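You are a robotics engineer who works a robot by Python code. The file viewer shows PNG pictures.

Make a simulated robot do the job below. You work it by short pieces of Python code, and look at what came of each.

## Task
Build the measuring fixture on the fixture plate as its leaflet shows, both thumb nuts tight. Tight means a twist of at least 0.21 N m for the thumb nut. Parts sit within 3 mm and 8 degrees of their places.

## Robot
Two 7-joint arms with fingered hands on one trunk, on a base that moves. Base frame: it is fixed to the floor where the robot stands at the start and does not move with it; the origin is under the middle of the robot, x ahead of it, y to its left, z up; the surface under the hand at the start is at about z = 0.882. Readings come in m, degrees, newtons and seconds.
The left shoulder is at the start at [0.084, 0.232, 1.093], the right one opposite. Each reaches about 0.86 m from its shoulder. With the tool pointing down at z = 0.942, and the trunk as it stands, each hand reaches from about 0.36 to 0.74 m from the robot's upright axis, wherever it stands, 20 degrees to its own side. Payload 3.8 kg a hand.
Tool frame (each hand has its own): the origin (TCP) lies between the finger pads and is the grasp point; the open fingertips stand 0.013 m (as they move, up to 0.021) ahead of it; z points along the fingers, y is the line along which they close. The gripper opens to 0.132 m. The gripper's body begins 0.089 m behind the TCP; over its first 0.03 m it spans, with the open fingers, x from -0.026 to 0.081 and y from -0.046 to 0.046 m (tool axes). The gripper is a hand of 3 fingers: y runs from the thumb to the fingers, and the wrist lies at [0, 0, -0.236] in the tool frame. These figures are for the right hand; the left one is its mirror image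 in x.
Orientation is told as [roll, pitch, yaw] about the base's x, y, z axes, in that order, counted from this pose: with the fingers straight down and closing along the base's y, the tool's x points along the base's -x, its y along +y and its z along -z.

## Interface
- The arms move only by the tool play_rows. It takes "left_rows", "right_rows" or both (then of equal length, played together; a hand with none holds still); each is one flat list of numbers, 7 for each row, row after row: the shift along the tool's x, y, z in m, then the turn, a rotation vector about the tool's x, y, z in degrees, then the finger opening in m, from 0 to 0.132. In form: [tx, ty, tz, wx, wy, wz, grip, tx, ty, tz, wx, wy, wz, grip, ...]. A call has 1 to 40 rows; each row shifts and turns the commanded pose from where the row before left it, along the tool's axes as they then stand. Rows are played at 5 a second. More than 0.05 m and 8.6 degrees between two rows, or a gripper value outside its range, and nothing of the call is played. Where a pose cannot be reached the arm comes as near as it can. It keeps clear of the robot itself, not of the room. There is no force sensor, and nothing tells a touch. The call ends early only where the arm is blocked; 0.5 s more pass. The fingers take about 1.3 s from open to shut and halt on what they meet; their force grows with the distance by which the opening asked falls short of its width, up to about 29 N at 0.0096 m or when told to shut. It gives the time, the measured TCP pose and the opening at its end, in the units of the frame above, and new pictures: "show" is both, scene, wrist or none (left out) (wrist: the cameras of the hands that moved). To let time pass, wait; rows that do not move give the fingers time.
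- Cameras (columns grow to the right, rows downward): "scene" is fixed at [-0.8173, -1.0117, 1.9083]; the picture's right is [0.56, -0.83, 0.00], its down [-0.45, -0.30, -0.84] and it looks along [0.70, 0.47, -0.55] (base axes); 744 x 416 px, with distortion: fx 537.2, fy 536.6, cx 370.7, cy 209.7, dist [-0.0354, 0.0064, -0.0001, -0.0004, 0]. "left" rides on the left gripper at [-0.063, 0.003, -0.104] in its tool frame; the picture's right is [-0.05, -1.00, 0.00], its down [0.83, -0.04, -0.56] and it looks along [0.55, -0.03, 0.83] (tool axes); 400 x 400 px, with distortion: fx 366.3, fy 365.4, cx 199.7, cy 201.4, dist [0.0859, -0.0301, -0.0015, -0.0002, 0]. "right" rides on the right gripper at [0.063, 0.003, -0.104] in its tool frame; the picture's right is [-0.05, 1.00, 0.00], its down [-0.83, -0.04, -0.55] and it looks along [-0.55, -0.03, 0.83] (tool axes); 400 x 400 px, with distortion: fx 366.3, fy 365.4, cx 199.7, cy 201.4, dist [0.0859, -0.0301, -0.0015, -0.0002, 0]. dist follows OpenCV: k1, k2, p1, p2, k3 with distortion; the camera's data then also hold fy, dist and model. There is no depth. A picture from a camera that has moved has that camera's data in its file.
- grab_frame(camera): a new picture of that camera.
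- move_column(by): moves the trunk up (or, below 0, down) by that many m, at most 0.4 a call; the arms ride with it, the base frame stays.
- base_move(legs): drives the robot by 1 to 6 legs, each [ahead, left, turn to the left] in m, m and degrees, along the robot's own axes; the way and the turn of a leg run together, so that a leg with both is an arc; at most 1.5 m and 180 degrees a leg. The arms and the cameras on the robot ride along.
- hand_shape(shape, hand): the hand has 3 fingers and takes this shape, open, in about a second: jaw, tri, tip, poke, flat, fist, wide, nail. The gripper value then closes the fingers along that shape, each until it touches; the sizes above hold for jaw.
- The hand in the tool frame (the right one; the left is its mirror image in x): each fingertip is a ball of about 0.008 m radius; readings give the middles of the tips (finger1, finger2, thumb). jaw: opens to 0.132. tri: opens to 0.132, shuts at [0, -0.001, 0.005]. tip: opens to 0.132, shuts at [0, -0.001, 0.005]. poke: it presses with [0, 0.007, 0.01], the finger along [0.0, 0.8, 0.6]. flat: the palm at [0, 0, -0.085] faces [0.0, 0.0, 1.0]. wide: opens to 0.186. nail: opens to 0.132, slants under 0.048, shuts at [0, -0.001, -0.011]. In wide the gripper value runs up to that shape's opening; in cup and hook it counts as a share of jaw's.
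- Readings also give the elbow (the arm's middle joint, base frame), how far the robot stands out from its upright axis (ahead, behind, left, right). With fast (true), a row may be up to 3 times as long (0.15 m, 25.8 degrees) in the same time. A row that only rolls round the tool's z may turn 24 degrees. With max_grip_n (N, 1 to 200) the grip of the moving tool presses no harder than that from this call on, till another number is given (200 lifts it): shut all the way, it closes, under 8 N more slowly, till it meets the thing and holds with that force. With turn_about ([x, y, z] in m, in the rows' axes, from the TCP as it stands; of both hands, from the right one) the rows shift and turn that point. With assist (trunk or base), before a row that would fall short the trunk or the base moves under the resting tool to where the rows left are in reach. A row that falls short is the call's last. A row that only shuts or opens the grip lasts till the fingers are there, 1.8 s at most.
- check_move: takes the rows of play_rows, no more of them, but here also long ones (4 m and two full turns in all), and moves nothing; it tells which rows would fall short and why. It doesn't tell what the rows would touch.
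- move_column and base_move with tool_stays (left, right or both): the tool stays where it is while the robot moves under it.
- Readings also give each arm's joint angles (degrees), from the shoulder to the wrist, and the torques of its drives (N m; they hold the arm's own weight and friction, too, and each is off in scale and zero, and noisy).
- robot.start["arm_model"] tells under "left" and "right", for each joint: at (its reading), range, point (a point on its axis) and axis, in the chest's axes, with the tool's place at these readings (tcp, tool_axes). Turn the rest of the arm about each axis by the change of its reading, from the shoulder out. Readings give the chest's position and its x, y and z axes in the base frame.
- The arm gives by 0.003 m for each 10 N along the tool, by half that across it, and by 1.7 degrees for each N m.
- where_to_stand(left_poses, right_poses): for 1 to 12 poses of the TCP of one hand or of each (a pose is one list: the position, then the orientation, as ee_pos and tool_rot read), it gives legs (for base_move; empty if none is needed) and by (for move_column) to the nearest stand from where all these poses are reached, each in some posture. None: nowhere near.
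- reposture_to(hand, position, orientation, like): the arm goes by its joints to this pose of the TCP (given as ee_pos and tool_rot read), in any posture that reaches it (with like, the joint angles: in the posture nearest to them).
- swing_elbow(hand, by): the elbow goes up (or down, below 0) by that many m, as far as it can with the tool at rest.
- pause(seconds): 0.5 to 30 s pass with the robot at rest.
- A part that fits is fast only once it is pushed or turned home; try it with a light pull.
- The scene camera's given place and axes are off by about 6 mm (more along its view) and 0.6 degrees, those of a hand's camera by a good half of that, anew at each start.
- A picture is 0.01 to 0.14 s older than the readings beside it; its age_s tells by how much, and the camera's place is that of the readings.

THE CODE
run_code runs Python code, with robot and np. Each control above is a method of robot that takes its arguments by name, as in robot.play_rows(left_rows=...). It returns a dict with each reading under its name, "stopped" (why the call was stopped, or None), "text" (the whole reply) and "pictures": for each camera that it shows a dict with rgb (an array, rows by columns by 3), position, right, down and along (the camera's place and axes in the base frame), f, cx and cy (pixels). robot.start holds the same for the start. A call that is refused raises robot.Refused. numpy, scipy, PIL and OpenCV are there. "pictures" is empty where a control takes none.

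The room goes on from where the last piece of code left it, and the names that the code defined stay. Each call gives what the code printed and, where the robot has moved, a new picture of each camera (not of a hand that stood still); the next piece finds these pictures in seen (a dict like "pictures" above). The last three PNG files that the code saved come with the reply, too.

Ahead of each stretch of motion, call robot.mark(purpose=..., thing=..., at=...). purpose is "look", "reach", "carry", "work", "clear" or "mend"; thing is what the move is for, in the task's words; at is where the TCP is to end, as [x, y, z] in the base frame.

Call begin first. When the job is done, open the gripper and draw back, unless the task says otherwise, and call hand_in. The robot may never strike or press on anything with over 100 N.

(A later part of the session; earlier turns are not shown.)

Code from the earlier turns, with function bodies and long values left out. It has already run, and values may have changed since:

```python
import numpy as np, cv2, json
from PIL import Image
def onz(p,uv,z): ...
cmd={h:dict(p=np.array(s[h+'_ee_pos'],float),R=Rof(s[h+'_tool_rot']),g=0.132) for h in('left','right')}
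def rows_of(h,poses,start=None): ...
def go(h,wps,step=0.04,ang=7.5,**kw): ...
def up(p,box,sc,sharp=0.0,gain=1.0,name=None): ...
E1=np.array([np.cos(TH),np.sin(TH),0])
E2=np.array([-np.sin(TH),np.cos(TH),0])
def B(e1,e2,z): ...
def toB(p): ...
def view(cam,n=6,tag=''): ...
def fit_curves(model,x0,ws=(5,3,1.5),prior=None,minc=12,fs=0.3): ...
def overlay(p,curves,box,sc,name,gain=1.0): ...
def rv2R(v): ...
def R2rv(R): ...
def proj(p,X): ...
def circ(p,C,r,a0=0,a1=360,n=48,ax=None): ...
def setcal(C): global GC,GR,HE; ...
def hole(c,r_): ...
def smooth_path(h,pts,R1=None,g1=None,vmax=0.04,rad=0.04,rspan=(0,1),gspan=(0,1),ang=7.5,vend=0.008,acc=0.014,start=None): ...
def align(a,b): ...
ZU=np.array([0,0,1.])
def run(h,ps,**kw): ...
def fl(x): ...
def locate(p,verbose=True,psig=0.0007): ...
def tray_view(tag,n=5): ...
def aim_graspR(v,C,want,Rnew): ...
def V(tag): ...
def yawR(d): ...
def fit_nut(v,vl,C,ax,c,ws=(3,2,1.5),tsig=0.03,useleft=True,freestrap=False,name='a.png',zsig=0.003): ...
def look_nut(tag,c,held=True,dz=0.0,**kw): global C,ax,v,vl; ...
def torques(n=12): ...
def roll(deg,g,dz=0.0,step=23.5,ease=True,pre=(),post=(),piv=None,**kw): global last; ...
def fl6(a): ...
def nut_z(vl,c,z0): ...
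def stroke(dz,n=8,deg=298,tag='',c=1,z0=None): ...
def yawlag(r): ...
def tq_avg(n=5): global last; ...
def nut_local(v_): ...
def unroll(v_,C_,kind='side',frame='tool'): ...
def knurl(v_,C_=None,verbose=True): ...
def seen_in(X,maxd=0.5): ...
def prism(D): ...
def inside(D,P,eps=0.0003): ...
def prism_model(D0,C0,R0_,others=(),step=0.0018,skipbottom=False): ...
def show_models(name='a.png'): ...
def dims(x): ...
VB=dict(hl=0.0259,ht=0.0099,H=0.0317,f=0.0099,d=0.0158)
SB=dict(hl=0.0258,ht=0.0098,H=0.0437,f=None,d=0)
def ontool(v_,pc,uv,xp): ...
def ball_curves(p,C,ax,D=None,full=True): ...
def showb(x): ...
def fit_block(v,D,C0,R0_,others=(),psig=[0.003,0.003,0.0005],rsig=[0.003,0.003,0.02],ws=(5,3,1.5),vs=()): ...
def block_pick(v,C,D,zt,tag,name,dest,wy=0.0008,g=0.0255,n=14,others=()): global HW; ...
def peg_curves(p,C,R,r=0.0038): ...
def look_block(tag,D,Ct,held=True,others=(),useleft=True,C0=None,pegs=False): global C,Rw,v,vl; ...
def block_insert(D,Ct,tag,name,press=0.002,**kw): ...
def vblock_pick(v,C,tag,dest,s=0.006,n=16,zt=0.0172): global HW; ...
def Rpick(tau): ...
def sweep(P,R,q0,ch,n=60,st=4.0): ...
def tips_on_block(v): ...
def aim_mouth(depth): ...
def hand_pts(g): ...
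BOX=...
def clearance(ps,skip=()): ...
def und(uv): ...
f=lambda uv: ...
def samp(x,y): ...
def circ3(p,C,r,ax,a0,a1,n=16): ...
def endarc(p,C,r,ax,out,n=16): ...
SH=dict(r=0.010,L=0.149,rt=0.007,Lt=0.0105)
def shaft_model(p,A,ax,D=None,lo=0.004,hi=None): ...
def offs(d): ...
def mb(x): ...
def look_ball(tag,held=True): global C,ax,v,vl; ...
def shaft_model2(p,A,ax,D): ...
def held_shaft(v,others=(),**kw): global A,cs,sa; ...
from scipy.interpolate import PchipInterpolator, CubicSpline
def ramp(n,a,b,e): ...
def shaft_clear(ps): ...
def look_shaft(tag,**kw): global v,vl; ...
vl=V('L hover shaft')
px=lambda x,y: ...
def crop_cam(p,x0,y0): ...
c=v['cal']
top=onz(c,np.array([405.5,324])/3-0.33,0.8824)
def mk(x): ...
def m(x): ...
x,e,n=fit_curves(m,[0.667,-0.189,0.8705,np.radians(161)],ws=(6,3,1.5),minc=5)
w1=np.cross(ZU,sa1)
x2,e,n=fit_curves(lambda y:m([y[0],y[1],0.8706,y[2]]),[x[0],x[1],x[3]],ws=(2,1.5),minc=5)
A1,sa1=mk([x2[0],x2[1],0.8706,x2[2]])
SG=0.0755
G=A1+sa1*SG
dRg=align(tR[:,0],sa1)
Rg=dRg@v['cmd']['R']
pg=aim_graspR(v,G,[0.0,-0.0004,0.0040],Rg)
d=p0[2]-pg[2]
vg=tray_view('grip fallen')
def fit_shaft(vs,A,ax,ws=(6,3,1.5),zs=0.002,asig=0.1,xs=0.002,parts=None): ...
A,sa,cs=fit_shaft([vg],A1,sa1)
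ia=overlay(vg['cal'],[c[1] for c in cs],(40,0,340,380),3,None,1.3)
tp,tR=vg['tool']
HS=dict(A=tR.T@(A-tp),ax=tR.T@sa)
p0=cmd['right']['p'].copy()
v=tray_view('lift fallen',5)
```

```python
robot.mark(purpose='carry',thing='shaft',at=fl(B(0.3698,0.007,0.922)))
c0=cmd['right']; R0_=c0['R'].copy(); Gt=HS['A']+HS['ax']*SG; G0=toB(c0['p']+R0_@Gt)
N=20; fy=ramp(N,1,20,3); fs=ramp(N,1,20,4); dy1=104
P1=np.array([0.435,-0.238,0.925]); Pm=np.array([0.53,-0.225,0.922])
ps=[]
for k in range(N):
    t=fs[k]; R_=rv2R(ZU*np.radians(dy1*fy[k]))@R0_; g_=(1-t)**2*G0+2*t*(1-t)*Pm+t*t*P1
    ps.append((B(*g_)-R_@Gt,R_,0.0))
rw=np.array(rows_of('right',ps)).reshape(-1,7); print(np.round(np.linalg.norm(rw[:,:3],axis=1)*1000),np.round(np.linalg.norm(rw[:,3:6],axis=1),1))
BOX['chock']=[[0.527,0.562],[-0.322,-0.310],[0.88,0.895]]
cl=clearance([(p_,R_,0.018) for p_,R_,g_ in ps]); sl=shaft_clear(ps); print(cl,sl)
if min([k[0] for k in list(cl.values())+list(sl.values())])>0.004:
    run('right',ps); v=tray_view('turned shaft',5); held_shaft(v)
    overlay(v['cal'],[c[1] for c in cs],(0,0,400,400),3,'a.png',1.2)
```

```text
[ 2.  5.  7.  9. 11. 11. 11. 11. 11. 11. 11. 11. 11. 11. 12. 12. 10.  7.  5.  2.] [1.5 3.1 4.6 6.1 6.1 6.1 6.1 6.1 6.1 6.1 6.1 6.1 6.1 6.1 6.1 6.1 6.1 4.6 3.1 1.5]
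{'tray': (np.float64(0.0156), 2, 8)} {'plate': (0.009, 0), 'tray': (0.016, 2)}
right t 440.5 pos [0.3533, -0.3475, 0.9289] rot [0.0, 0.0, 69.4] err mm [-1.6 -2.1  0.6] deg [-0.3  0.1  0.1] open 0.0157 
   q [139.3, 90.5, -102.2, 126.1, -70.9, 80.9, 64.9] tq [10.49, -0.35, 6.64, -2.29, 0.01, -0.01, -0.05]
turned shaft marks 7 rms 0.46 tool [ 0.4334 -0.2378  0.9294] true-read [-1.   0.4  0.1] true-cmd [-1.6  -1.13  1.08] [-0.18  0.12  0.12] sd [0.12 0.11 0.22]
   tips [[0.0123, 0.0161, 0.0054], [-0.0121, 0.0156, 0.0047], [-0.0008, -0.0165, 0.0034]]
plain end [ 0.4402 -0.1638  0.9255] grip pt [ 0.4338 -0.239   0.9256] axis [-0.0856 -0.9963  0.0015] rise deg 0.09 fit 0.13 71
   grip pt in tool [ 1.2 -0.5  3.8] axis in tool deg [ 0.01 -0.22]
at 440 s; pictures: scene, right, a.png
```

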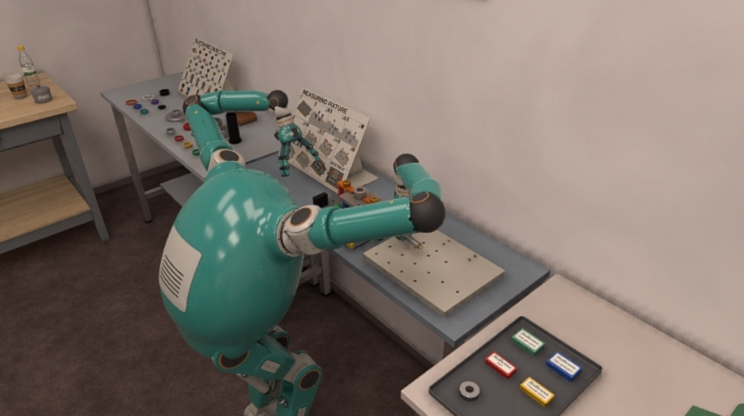

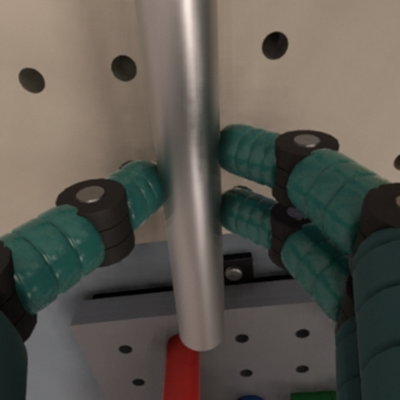

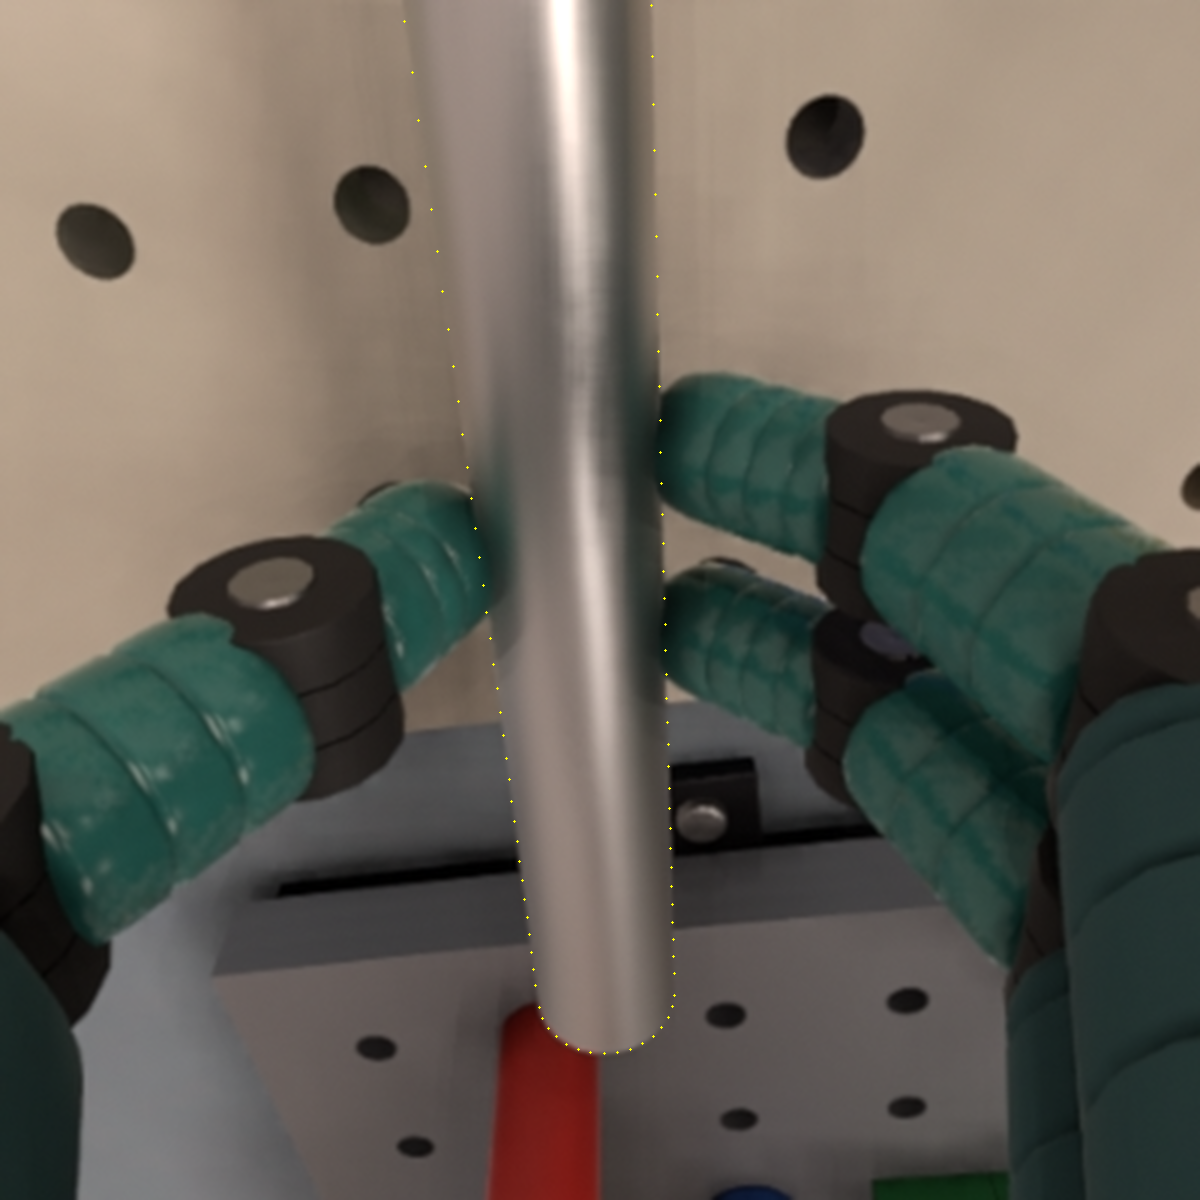

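```python
LEAN=17
c0=cmd['right']; R0_=c0['R'].copy(); Gt=HS['A']+HS['ax']*SG; G0=toB(c0['p']+R0_@Gt)
tp,tR=v['tool']; a0=tR@HS['ax']; rva=R2rv(align(a0,-E2)); print(np.degrees(rva))
Ge=np.array([0.3698,0.0055,0.938])-np.array([-0.0019,-0.0012,0.0005])
K=[0,4,9,14,18,22]
KP=np.array([G0,[0.418,-0.231,0.953],[0.380,-0.168,0.977],[0.372,-0.062,0.979],[Ge[0],-0.002,0.965],Ge])
sp=CubicSpline(K,KP,bc_type=((1,[0,0,0.003]),(1,[0,0,-0.003])))
N=22; fy=ramp(N,1,10,2); fl_=ramp(N,9,21,2)
ps=[]
for k in range(N):
    R_=rv2R(E2*np.radians(-LEAN*fl_[k]))@rv2R(rva*fy[k])@R0_
    ps.append((B(*sp(k+1))-R_@Gt,R_,0.0))
rw=np.array(rows_of('right',ps)).reshape(-1,7); print(np.round(np.linalg.norm(rw[:,:3],axis=1)*1000),np.round(np.linalg.norm(rw[:,3:6],axis=1),1))
cl=clearance([(p_,R_,0.018) for p_,R_,g_ in ps]); sl=shaft_clear(ps); print(cl,sl)
print('seat',clearance([(ps[-1][0]-[0,0,0.02],ps[-1][1],0.025)]))
print(robot.check_move(right_rows=rows_of('right',ps+[(ps[-1][0]-[0,0,0.022],ps[-1][1],0.0)]))['text'])
```

```text
[ 0.0838 -0.0235  4.9107]
[ 5.  8. 10. 12. 13. 14. 16. 17. 19. 20. 21. 22. 22. 21. 19. 17. 14. 12.  9.  9.  7.  5.] [0.2 0.4 0.6 0.6 0.6 0.6 0.6 0.6 0.7 1.1 1.5 1.5 1.5 1.5 1.5 1.5 1.5 1.5 1.5 1.  0.5 0. ]
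{'wp': (np.float64(0.013), 21, 8), 'vb2': (np.float64(0.006), 21, 0), 'vb4': (np.float64(0.009), 21, 4), 'ball': (np.float64(0.0173), 12, 4)} {'wp': (0.0292, 21), 'stop': (0.013, 21), 'vb2': (0.0076, 21), 'vb4': (0.0073, 21), 'ball': (0.0074, 18)}
seat {'plate': (np.float64(0.0114), 0, 4), 'wp': (np.float64(0.0047), 0, 9), 'boss': (np.float64(0.0191), 0, 10), 'vb2': (np.float64(0.0015), 0, 0), 'vb4': (np.float64(0.0055), 0, 4)}
every row is in reach
right fingertips at the last pose, as now bent (base frame): [[0.34, -0.101, 0.91], [0.347, -0.077, 0.91], [0.373, -0.097, 0.92]]
at 440 s; pictures: scene
```

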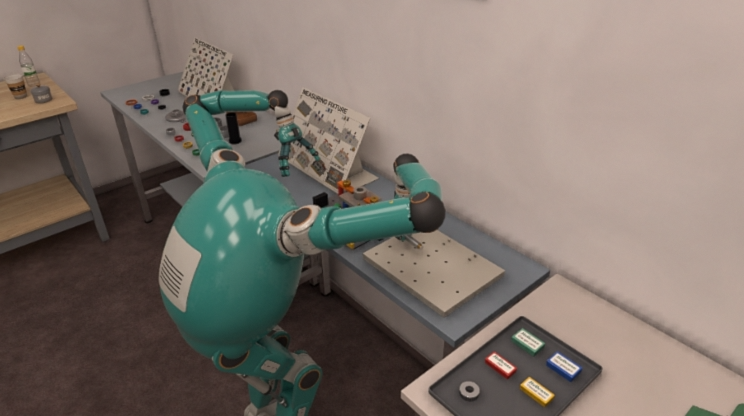

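```python
run('right',ps)
look_shaft('hover shaft2',ws=(6,3,1.5))
```

```text
right t 445.1 pos [0.3581, -0.0936, 0.9419] rot [-16.9, -0.1, 74.6] err mm [-0.4 -1.2  0.9] deg [-0.3  0.2  0.3] open 0.0156 
   q [151.9, 45.5, -94.6, 132.4, -79.6, 70.4, 115.2] tq [11.88, 3.94, 5.64, -3.2, -0.38, 0.23, -0.01]
hover shaft2 marks 1 rms 0.11 tool [0.3686 0.0066 0.9419] true-read [-1.6  0.4 -0.2] true-cmd [-1.54 -1.26  0.9 ] [-0.27  0.14  0.31] sd [0.55 0.54 0.54]
plain end [0.3697 0.0799 0.9386] grip pt [0.3699 0.0044 0.9387] axis [ 0.0037 -1.      0.0018] rise deg 0.1 fit 0.1 71
   grip pt in tool [ 2.2 -0.4  3.4] axis in tool deg [ 0.04 -0.28]
   tips [[0.0123, 0.0161, 0.0054], [-0.0121, 0.0156, 0.0047], [-0.0008, -0.0165, 0.0034]]
at 445 s; pictures: scene, right, a.png
```

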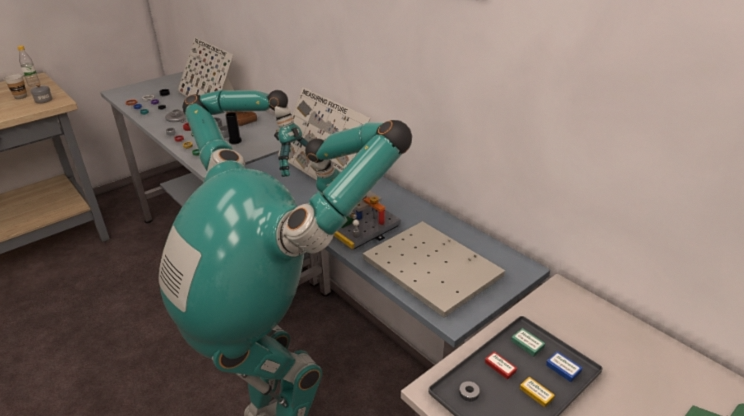

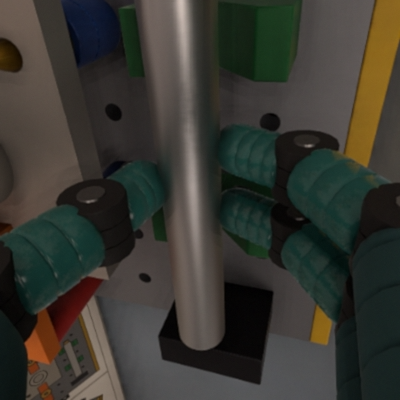

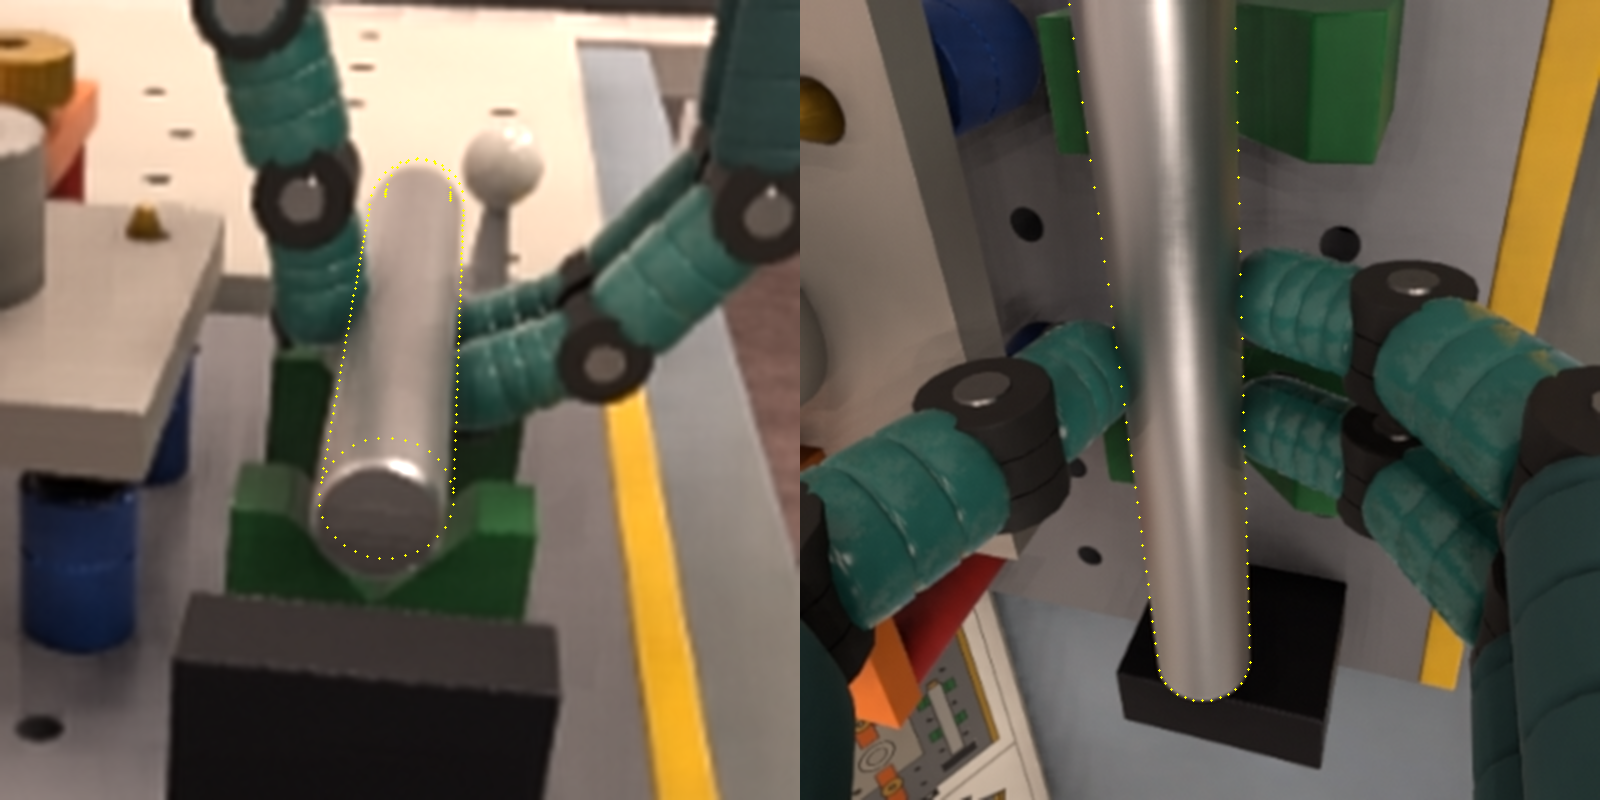

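```python
print('left marks',len(vl['lm']) if hasattr(vl['lm'],'__len__') else vl['lm'],vl['sd'])
def shaft_parts(p_,A_,a_):
    cs=shaft_model(p_['cal'],A_,a_)
    if p_['cam']=='right': return cs[:3]
    c=p_['cal']; return cs[:2]+[(c,circ(c,A_,0.0089,0,360,30,a_)),(c,circ(c,A_+a_*SH['L'],0.0099,110,250,12,a_))]
def fit_shaft2(vs,A,ax,ws=(6,3,1.5),zs=0.003,asig=0.1,xs=0.004):
    w=np.cross(ax,ZU); w/=np.linalg.norm(w); u=np.cross(w,ax); G0=A+ax*SG
    def mk(x):
        a=ax+w*x[3]+u*x[4]; a/=np.linalg.norm(a); return G0+ax*x[0]+w*x[1]+u*x[2]-a*SG,a
    def m(x):
        A_,a_=mk(x); return sum([shaft_parts(p_,A_,a_) for p_ in vs],[])
    x,e,n=fit_curves(m,np.zeros(5),ws=ws,minc=5,prior=lambda x:np.r_[x[0]/xs,x[1]/0.002,x[2]/zs,x[3:]/asig]*0.3)
    A_,a_=mk(x); tp,tR=vs[0]['tool']
    print('plain end',toB(A_),'grip pt',toB(A_+a_*SG),'axis',np.round(toB(a_),4),'rise deg',round(np.degrees(np.arcsin(a_[2])),2),'fit',round(e,2),n,'| in tool',np.round(tR.T@(A_+a_*SG-tp)*1000,1))
    return A_,a_,m(x)
A,sa,cs=fit_shaft2([v,vl],A-sa*0.003-[0,0,0.0015],sa)
def static_curves(c):
    o=[]
    for D,Cc in[(VB,hole(2,3.5)),(VB,hole(4,3.5)),(SB,B(0.3701,0.1116,0.8882))]: o+=prism_model(D,Cc,GR,[])(c,Cc,GR)
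    return [k[1] for k in o]
def show2():
    a=overlay(v['cal'],[c[1] for c in cs if c[0]['cam']=='right']+static_curves(v['cal']),(0,0,400,400),2.5,None,1.4)
    u=np.clip(proj(vl['cal'],A+sa*0.04).astype(int),80,320)
    b=overlay(vl['cal'],[c[1] for c in cs if c[0]['cam']=='left']+static_curves(vl['cal']),(u[0]-50,u[1]-70,u[0]+50,u[1]+55),8,None,1.2)[::-1,::-1]
    Image.fromarray(np.concatenate([b,a],1)).save('a.png')
show2()
```

```text
left marks 3 [0.0003 0.0004 0.0004]
plain end [0.3705 0.0834 0.9364] grip pt [0.3705 0.008  0.9374] axis [-0.0006 -0.9999  0.0136] rise deg 0.78 fit 0.22 143 | in tool [-1.3 -0.5  4.9]
at 445 s; pictures: a.png
```

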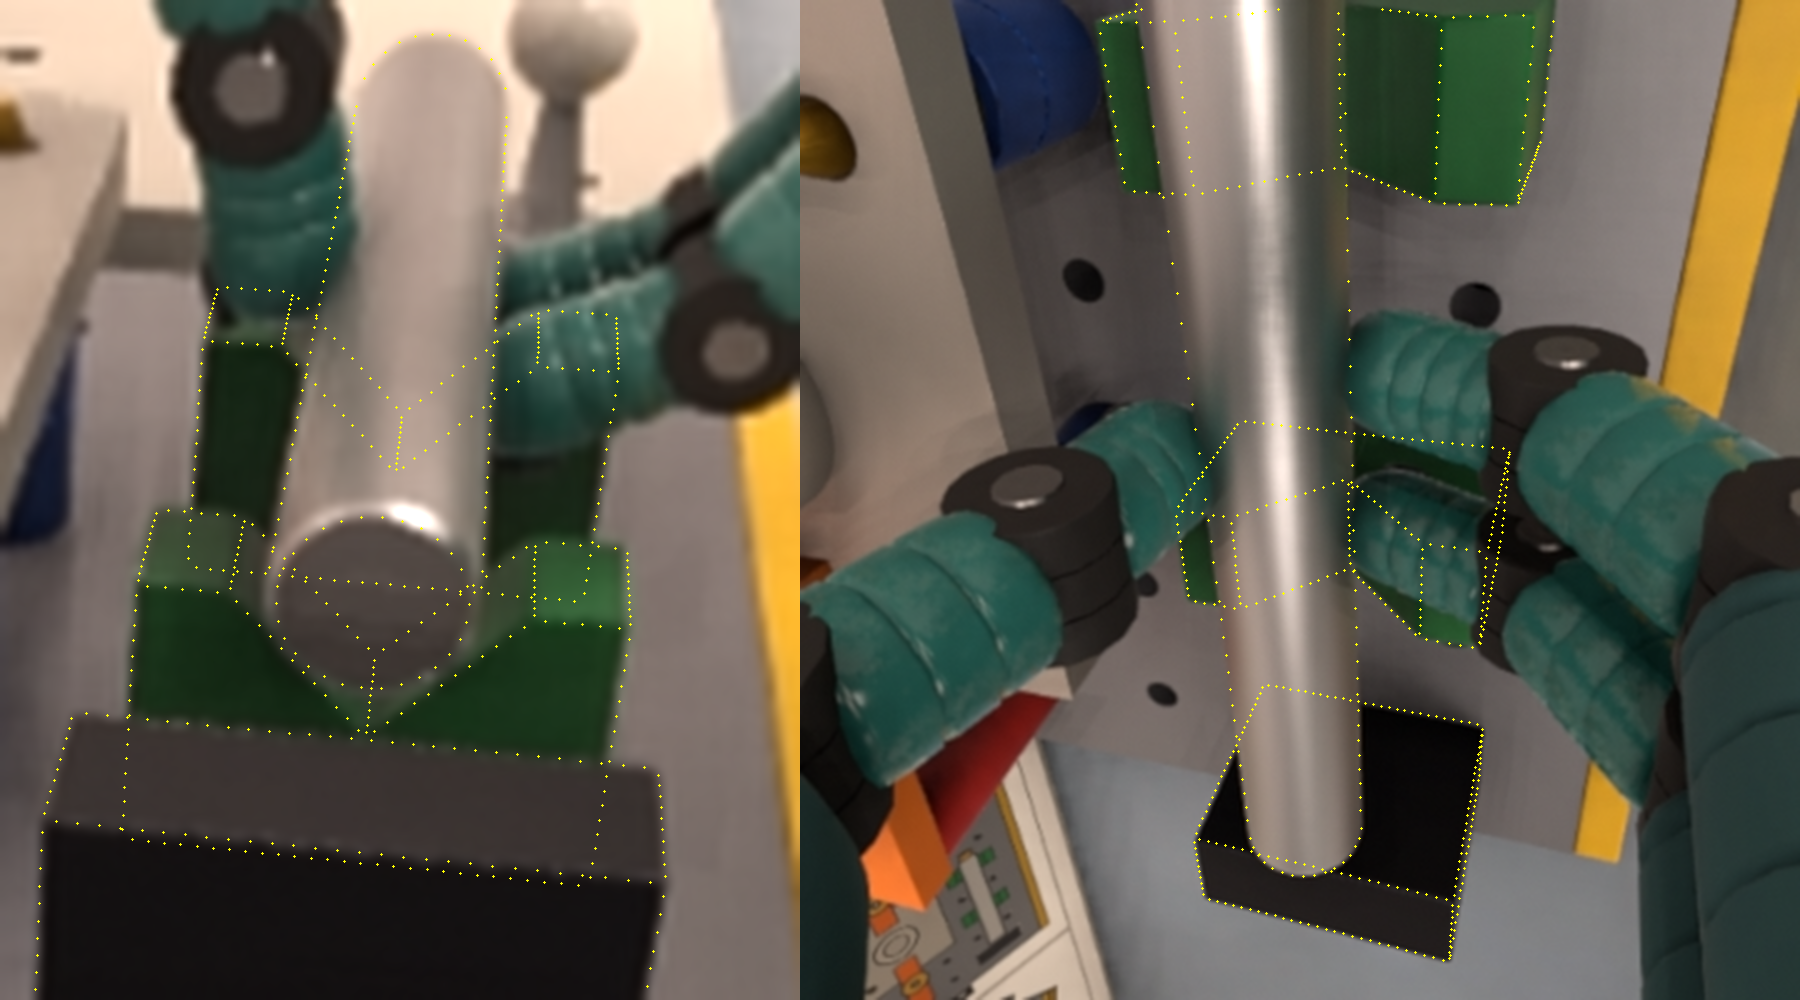

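```python
tp,tR=v['tool']; Gp=A+sa*SG
dR=rv2R(R2rv(align(sa,-E2))*0.7); want=B(0.3698,toB(Gp)[1]+0.0010,0.9182)
newtp=want-dR@(Gp-tp); p1=v['cmd']['p']+(newtp-tp); R1=dR@v['cmd']['R']
print(toB(newtp))
go('right',[(p1+[0,0,0.014],R1,None,1),(p1+[0,0,0.008],None,None,1),(p1+[0,0,0.003],None,None,1),(p1,None,None,1),(p1-[0,0,0.0015],None,None,1)])
def look2(tag,A0,**kw):
    global v,vl,A,sa,cs
    v=locate(view('right',6,tag)); vl=locate(view('left',8,'L '+tag),verbose=False)
    A,sa,cs=fit_shaft2([v,vl],A0,-E2,**kw); show2()
look2('seat shaft',want+E2*SG,ws=(4,2.5,1.5))
```

```text
[0.3679 0.0076 0.9227]
right t 446.4 pos [0.3571, -0.0914, 0.9219] rot [-16.9, -0.9, 74.5] err mm [-1.  -0.1  1.6] deg [-0.   0.1  0.1] open 0.0156 
   q [149.9, 44.3, -96.0, 133.6, -83.6, 68.9, 118.3] tq [10.71, 2.59, 4.78, -2.46, 0.17, -0.12, 0.03]
seat shaft marks 1 rms 0.09 tool [0.3674 0.0085 0.9223] true-read [-1.1  0.6  0. ] true-cmd [-2.06 -0.38  2.05] [-0.1   0.14  0.22] sd [0.53 0.54 0.49]
plain end [0.3695 0.0847 0.9182] grip pt [0.3694 0.0092 0.9186] axis [-0.0022 -1.      0.0048] rise deg 0.28 fit 0.17 145 | in tool [-0.7 -0.8  4.2]
at 446 s; pictures: scene, right, a.png
```

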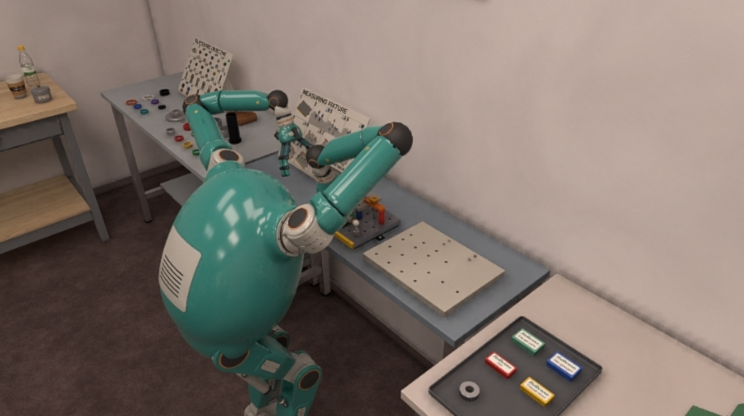

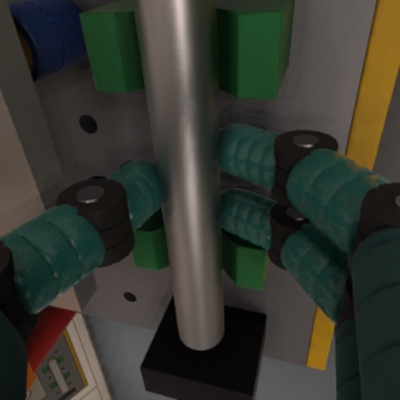

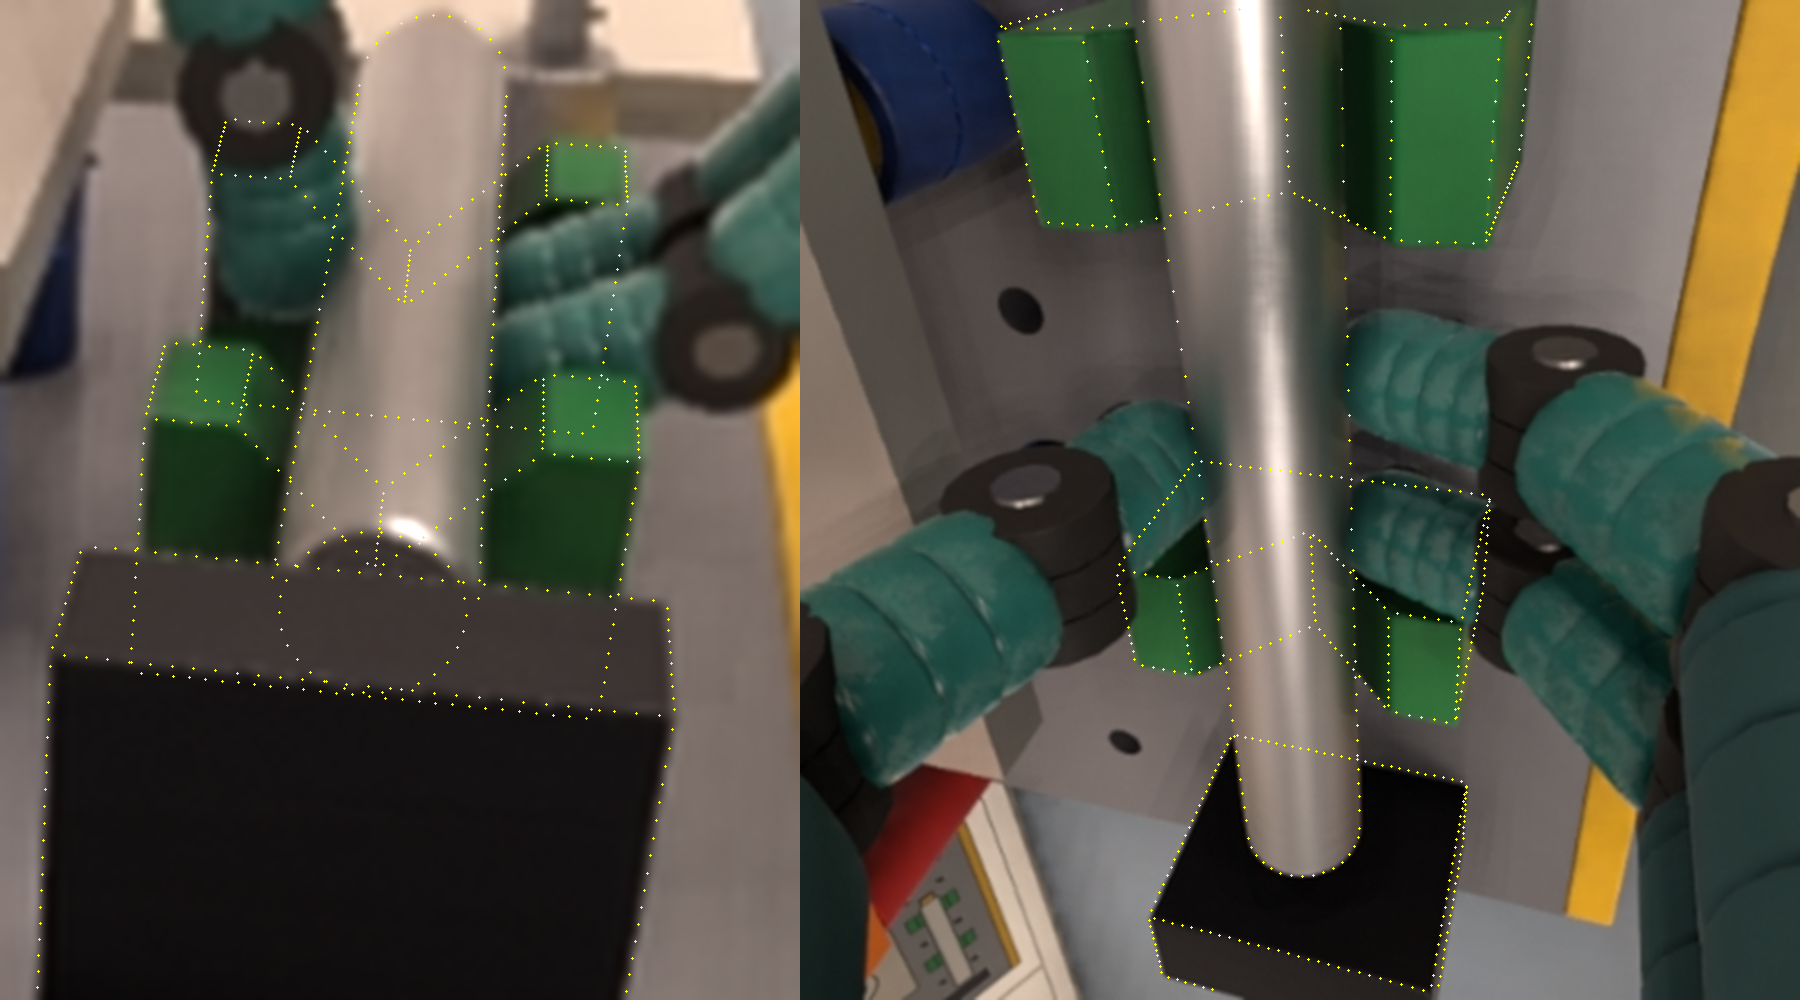

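```python
pL=cmd['right']['p'].copy()
def stroke(back,fwd):
    robot.mark(purpose='work',thing='shaft',at=fl(pL+E2*(fwd-back)))
    pr=pL-E2*back
    go('right',[(None,None,0.027,1),(cmd['right']['p']*0.5+pr*0.5,None,0.027,1),(pr,None,0.027,1),(None,None,0.027,1),(None,None,0.0,1),(None,None,0.0,1),
                (pr+E2*fwd*0.35+[0,0,0.0004],None,0.0,1),(pr+E2*fwd*0.75+[0,0,0.0004],None,0.0,1),(pr+E2*fwd,None,0.0,1)],max_grip_n=14)
stroke(0.0076,0.0076)
look2('stroke1',A+E2*0.0072,ws=(4,2.5,1.5),zs=0.0003,asig=0.005)
```

```text
right t 449.8 pos [0.3564, -0.0925, 0.9189] rot [-16.8, -0.9, 74.4] err mm [-1.7 -1.2 -1.4] deg [-0.   0.2  0. ] open 0.0159 
   q [149.5, 44.4, -96.0, 133.8, -84.0, 69.0, 118.4] tq [11.1, 2.7, 5.39, -2.51, -0.16, -0.2, -0.02]
stroke1 marks 1 rms 0.08 tool [0.3675 0.0073 0.9203] true-read [-0.7  0.8  0.5] true-cmd [-1.94 -1.51 -0.02] [0.01 0.23 0.14] sd [0.51 0.54 0.48]
plain end [0.3694 0.0917 0.9178] grip pt [0.3693 0.0162 0.9181] axis [-0.0018 -1.      0.0036] rise deg 0.2 fit 0.21 139 | in tool [-8.9 -1.   2.8]
at 450 s; pictures: scene, a.png
```

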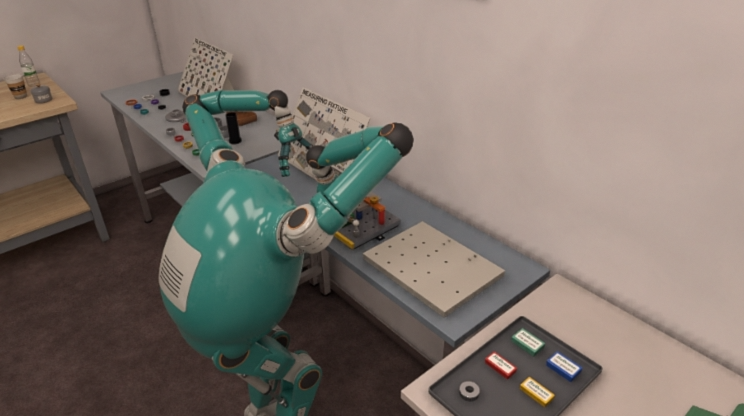

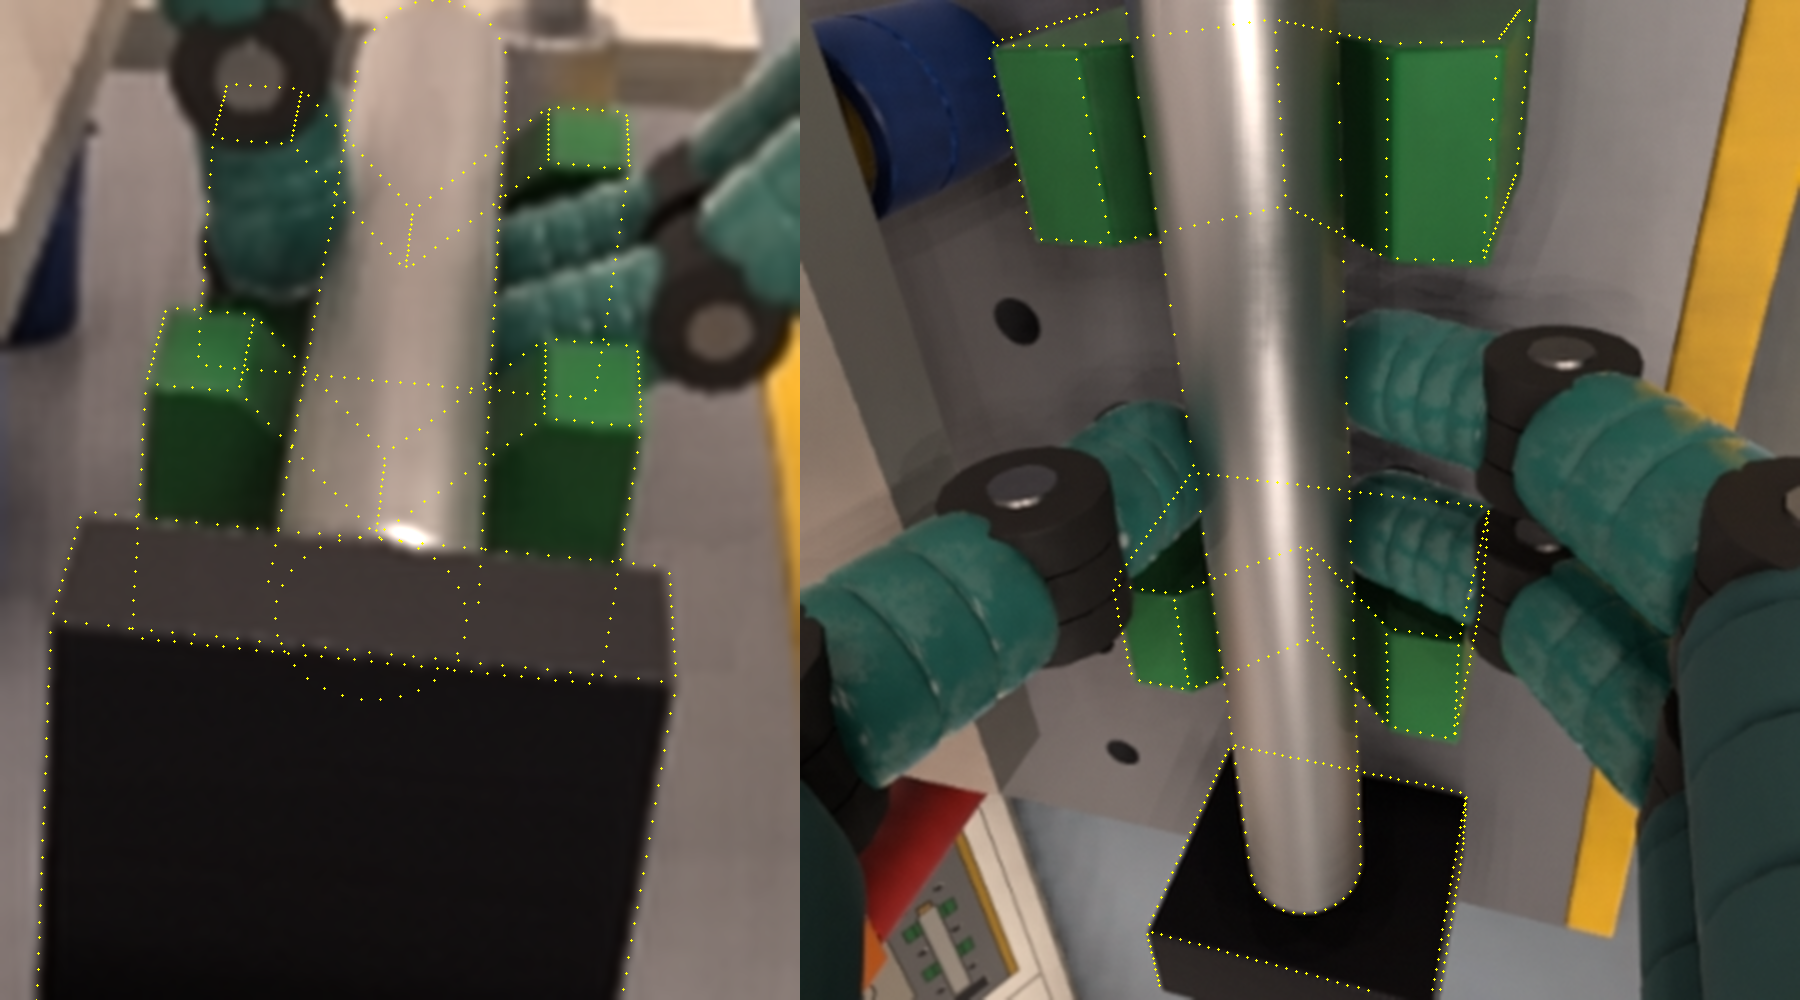

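```python
stroke(0.0076,0.0084)
look2('stroke2',A+E2*0.0078,ws=(4,2.5,1.5),zs=0.0003,asig=0.005)
```

```text
right t 453.7 pos [0.3577, -0.0908, 0.9203] rot [-16.8, -0.9, 74.4] err mm [-0.6 -0.3  0. ] deg [-0.   0.2  0. ] open 0.0145 
   q [149.4, 44.2, -95.7, 133.6, -83.8, 69.2, 118.5] tq [11.0, 2.58, 5.06, -2.34, -0.08, -0.42, 0.02]
stroke2 marks 1 rms 0.08 tool [0.3673 0.0086 0.9209] true-read [-1.   0.4 -0.2] true-cmd [-2.17 -1.02  0.59] [-0.08  0.23  0.15] sd [0.52 0.52 0.47]
plain end [0.3695 0.0992 0.9182] grip pt [0.3694 0.0237 0.9183] axis [-0.0015 -1.      0.0017] rise deg 0.1 fit 0.2 129 | in tool [-15.1  -1.3   3.3]
at 455 s; pictures: scene, a.png
```

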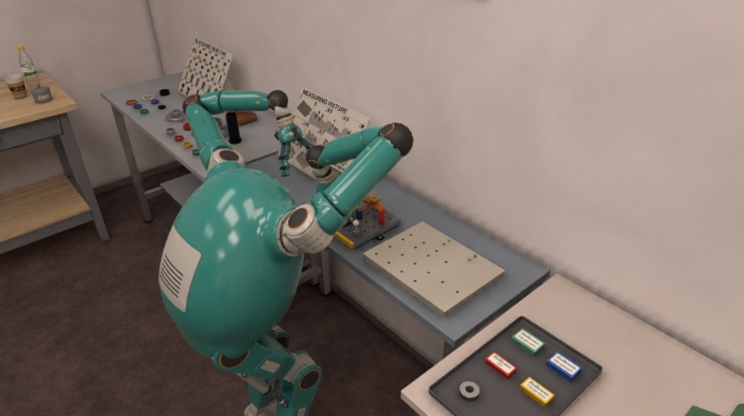

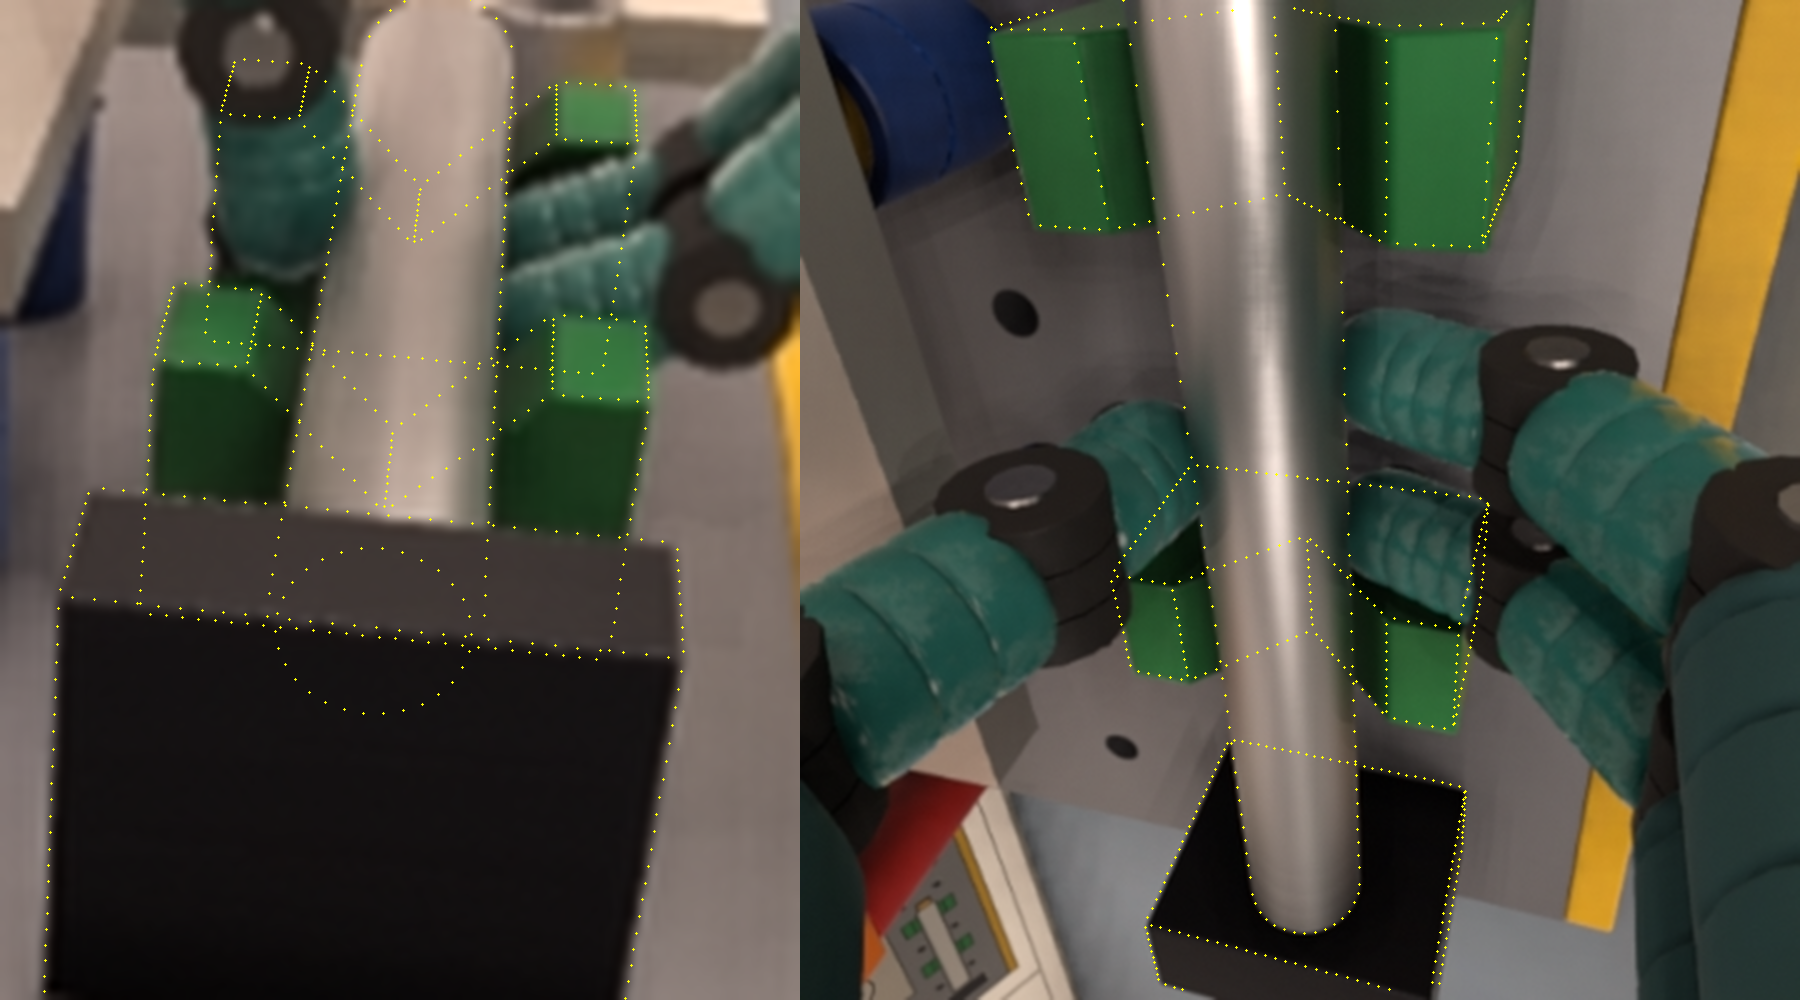

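```python
pe=B(0.365,-0.035,1.075)
robot.mark(purpose='clear',thing='shaft',at=fl(pe))
p0=cmd['right']['p'].copy(); R0_=cmd['right']['R'].copy()
go('right',[(p0-E2*0.001,None,0.028,1),(p0-E2*0.002,None,0.028,2)])
p0=cmd['right']['p'].copy()
ps=smooth_path('right',[p0-R0_[:,2]*0.02+[0,0,0.04],pe],yawR(0),0.11,vmax=0.03,rad=0.03,acc=0.008,rspan=(0.35,1),gspan=(0.35,1))
cl=clearance(ps); print(cl,len(ps))
run('right',ps)
v=locate(view('right',8,'final')); vl=locate(view('left',8,'L final'),verbose=False)
v['whole']=True
A,sa,cs=fit_shaft2([v,vl],A,-E2,ws=(3,2,1.5),zs=0.0003,asig=0.005)
Image.fromarray(up(v,(0,0,400,400),3.5,0.8,1.25)).save('a.png')
Image.fromarray(up(vl,(0,0,400,400),3,0.8,0.95)[::-1,::-1]).save('b.png')
```

```text
right t 455.8 pos [0.3558, -0.092, 0.9211] rot [-16.8, -0.9, 74.5] err mm [-2.   0.4  0.8] deg [-0.   0.2  0.1] open 0.0255 
   q [149.4, 44.5, -95.7, 134.0, -84.0, 69.2, 118.5] tq [11.11, 3.92, 4.52, -2.12, -0.24, 0.13, 0.04]
{'plate': (np.float64(0.0172), 0, 4), 'wp': (np.float64(0.0079), 0, 9), 'vb2': (np.float64(0.0017), 0, 0), 'vb4': (np.float64(0.0053), 0, 4)} 9
right t 458.0 pos [0.3389, -0.1326, 1.0753] rot [0.1, 0.1, 74.5] err mm [-3.1 -0.3  0.3] deg [-0.1  0.1  0.2] open 0.1005 
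   q [151.7, 58.5, -79.8, 114.8, -49.7, 91.6, 89.9] tq [11.08, 1.44, 4.31, -3.63, 0.04, 0.12, 0.04]
final marks 4 rms 0.31 tool [ 0.3622 -0.0352  1.0755] true-read [-0.7  0.6  0.3] true-cmd [-2.81 -0.2   0.53] [-0.12  0.11  0.17] sd [0.31 0.29 0.22]
plain end [0.3696 0.0986 0.919 ] grip pt [0.3695 0.0231 0.9189] axis [-0.0006 -1.     -0.0011] rise deg -0.07 fit 0.13 181 | in tool [-58.6  -7.8 156.5]
at 458 s; pictures: scene, right, a.png, b.png
```

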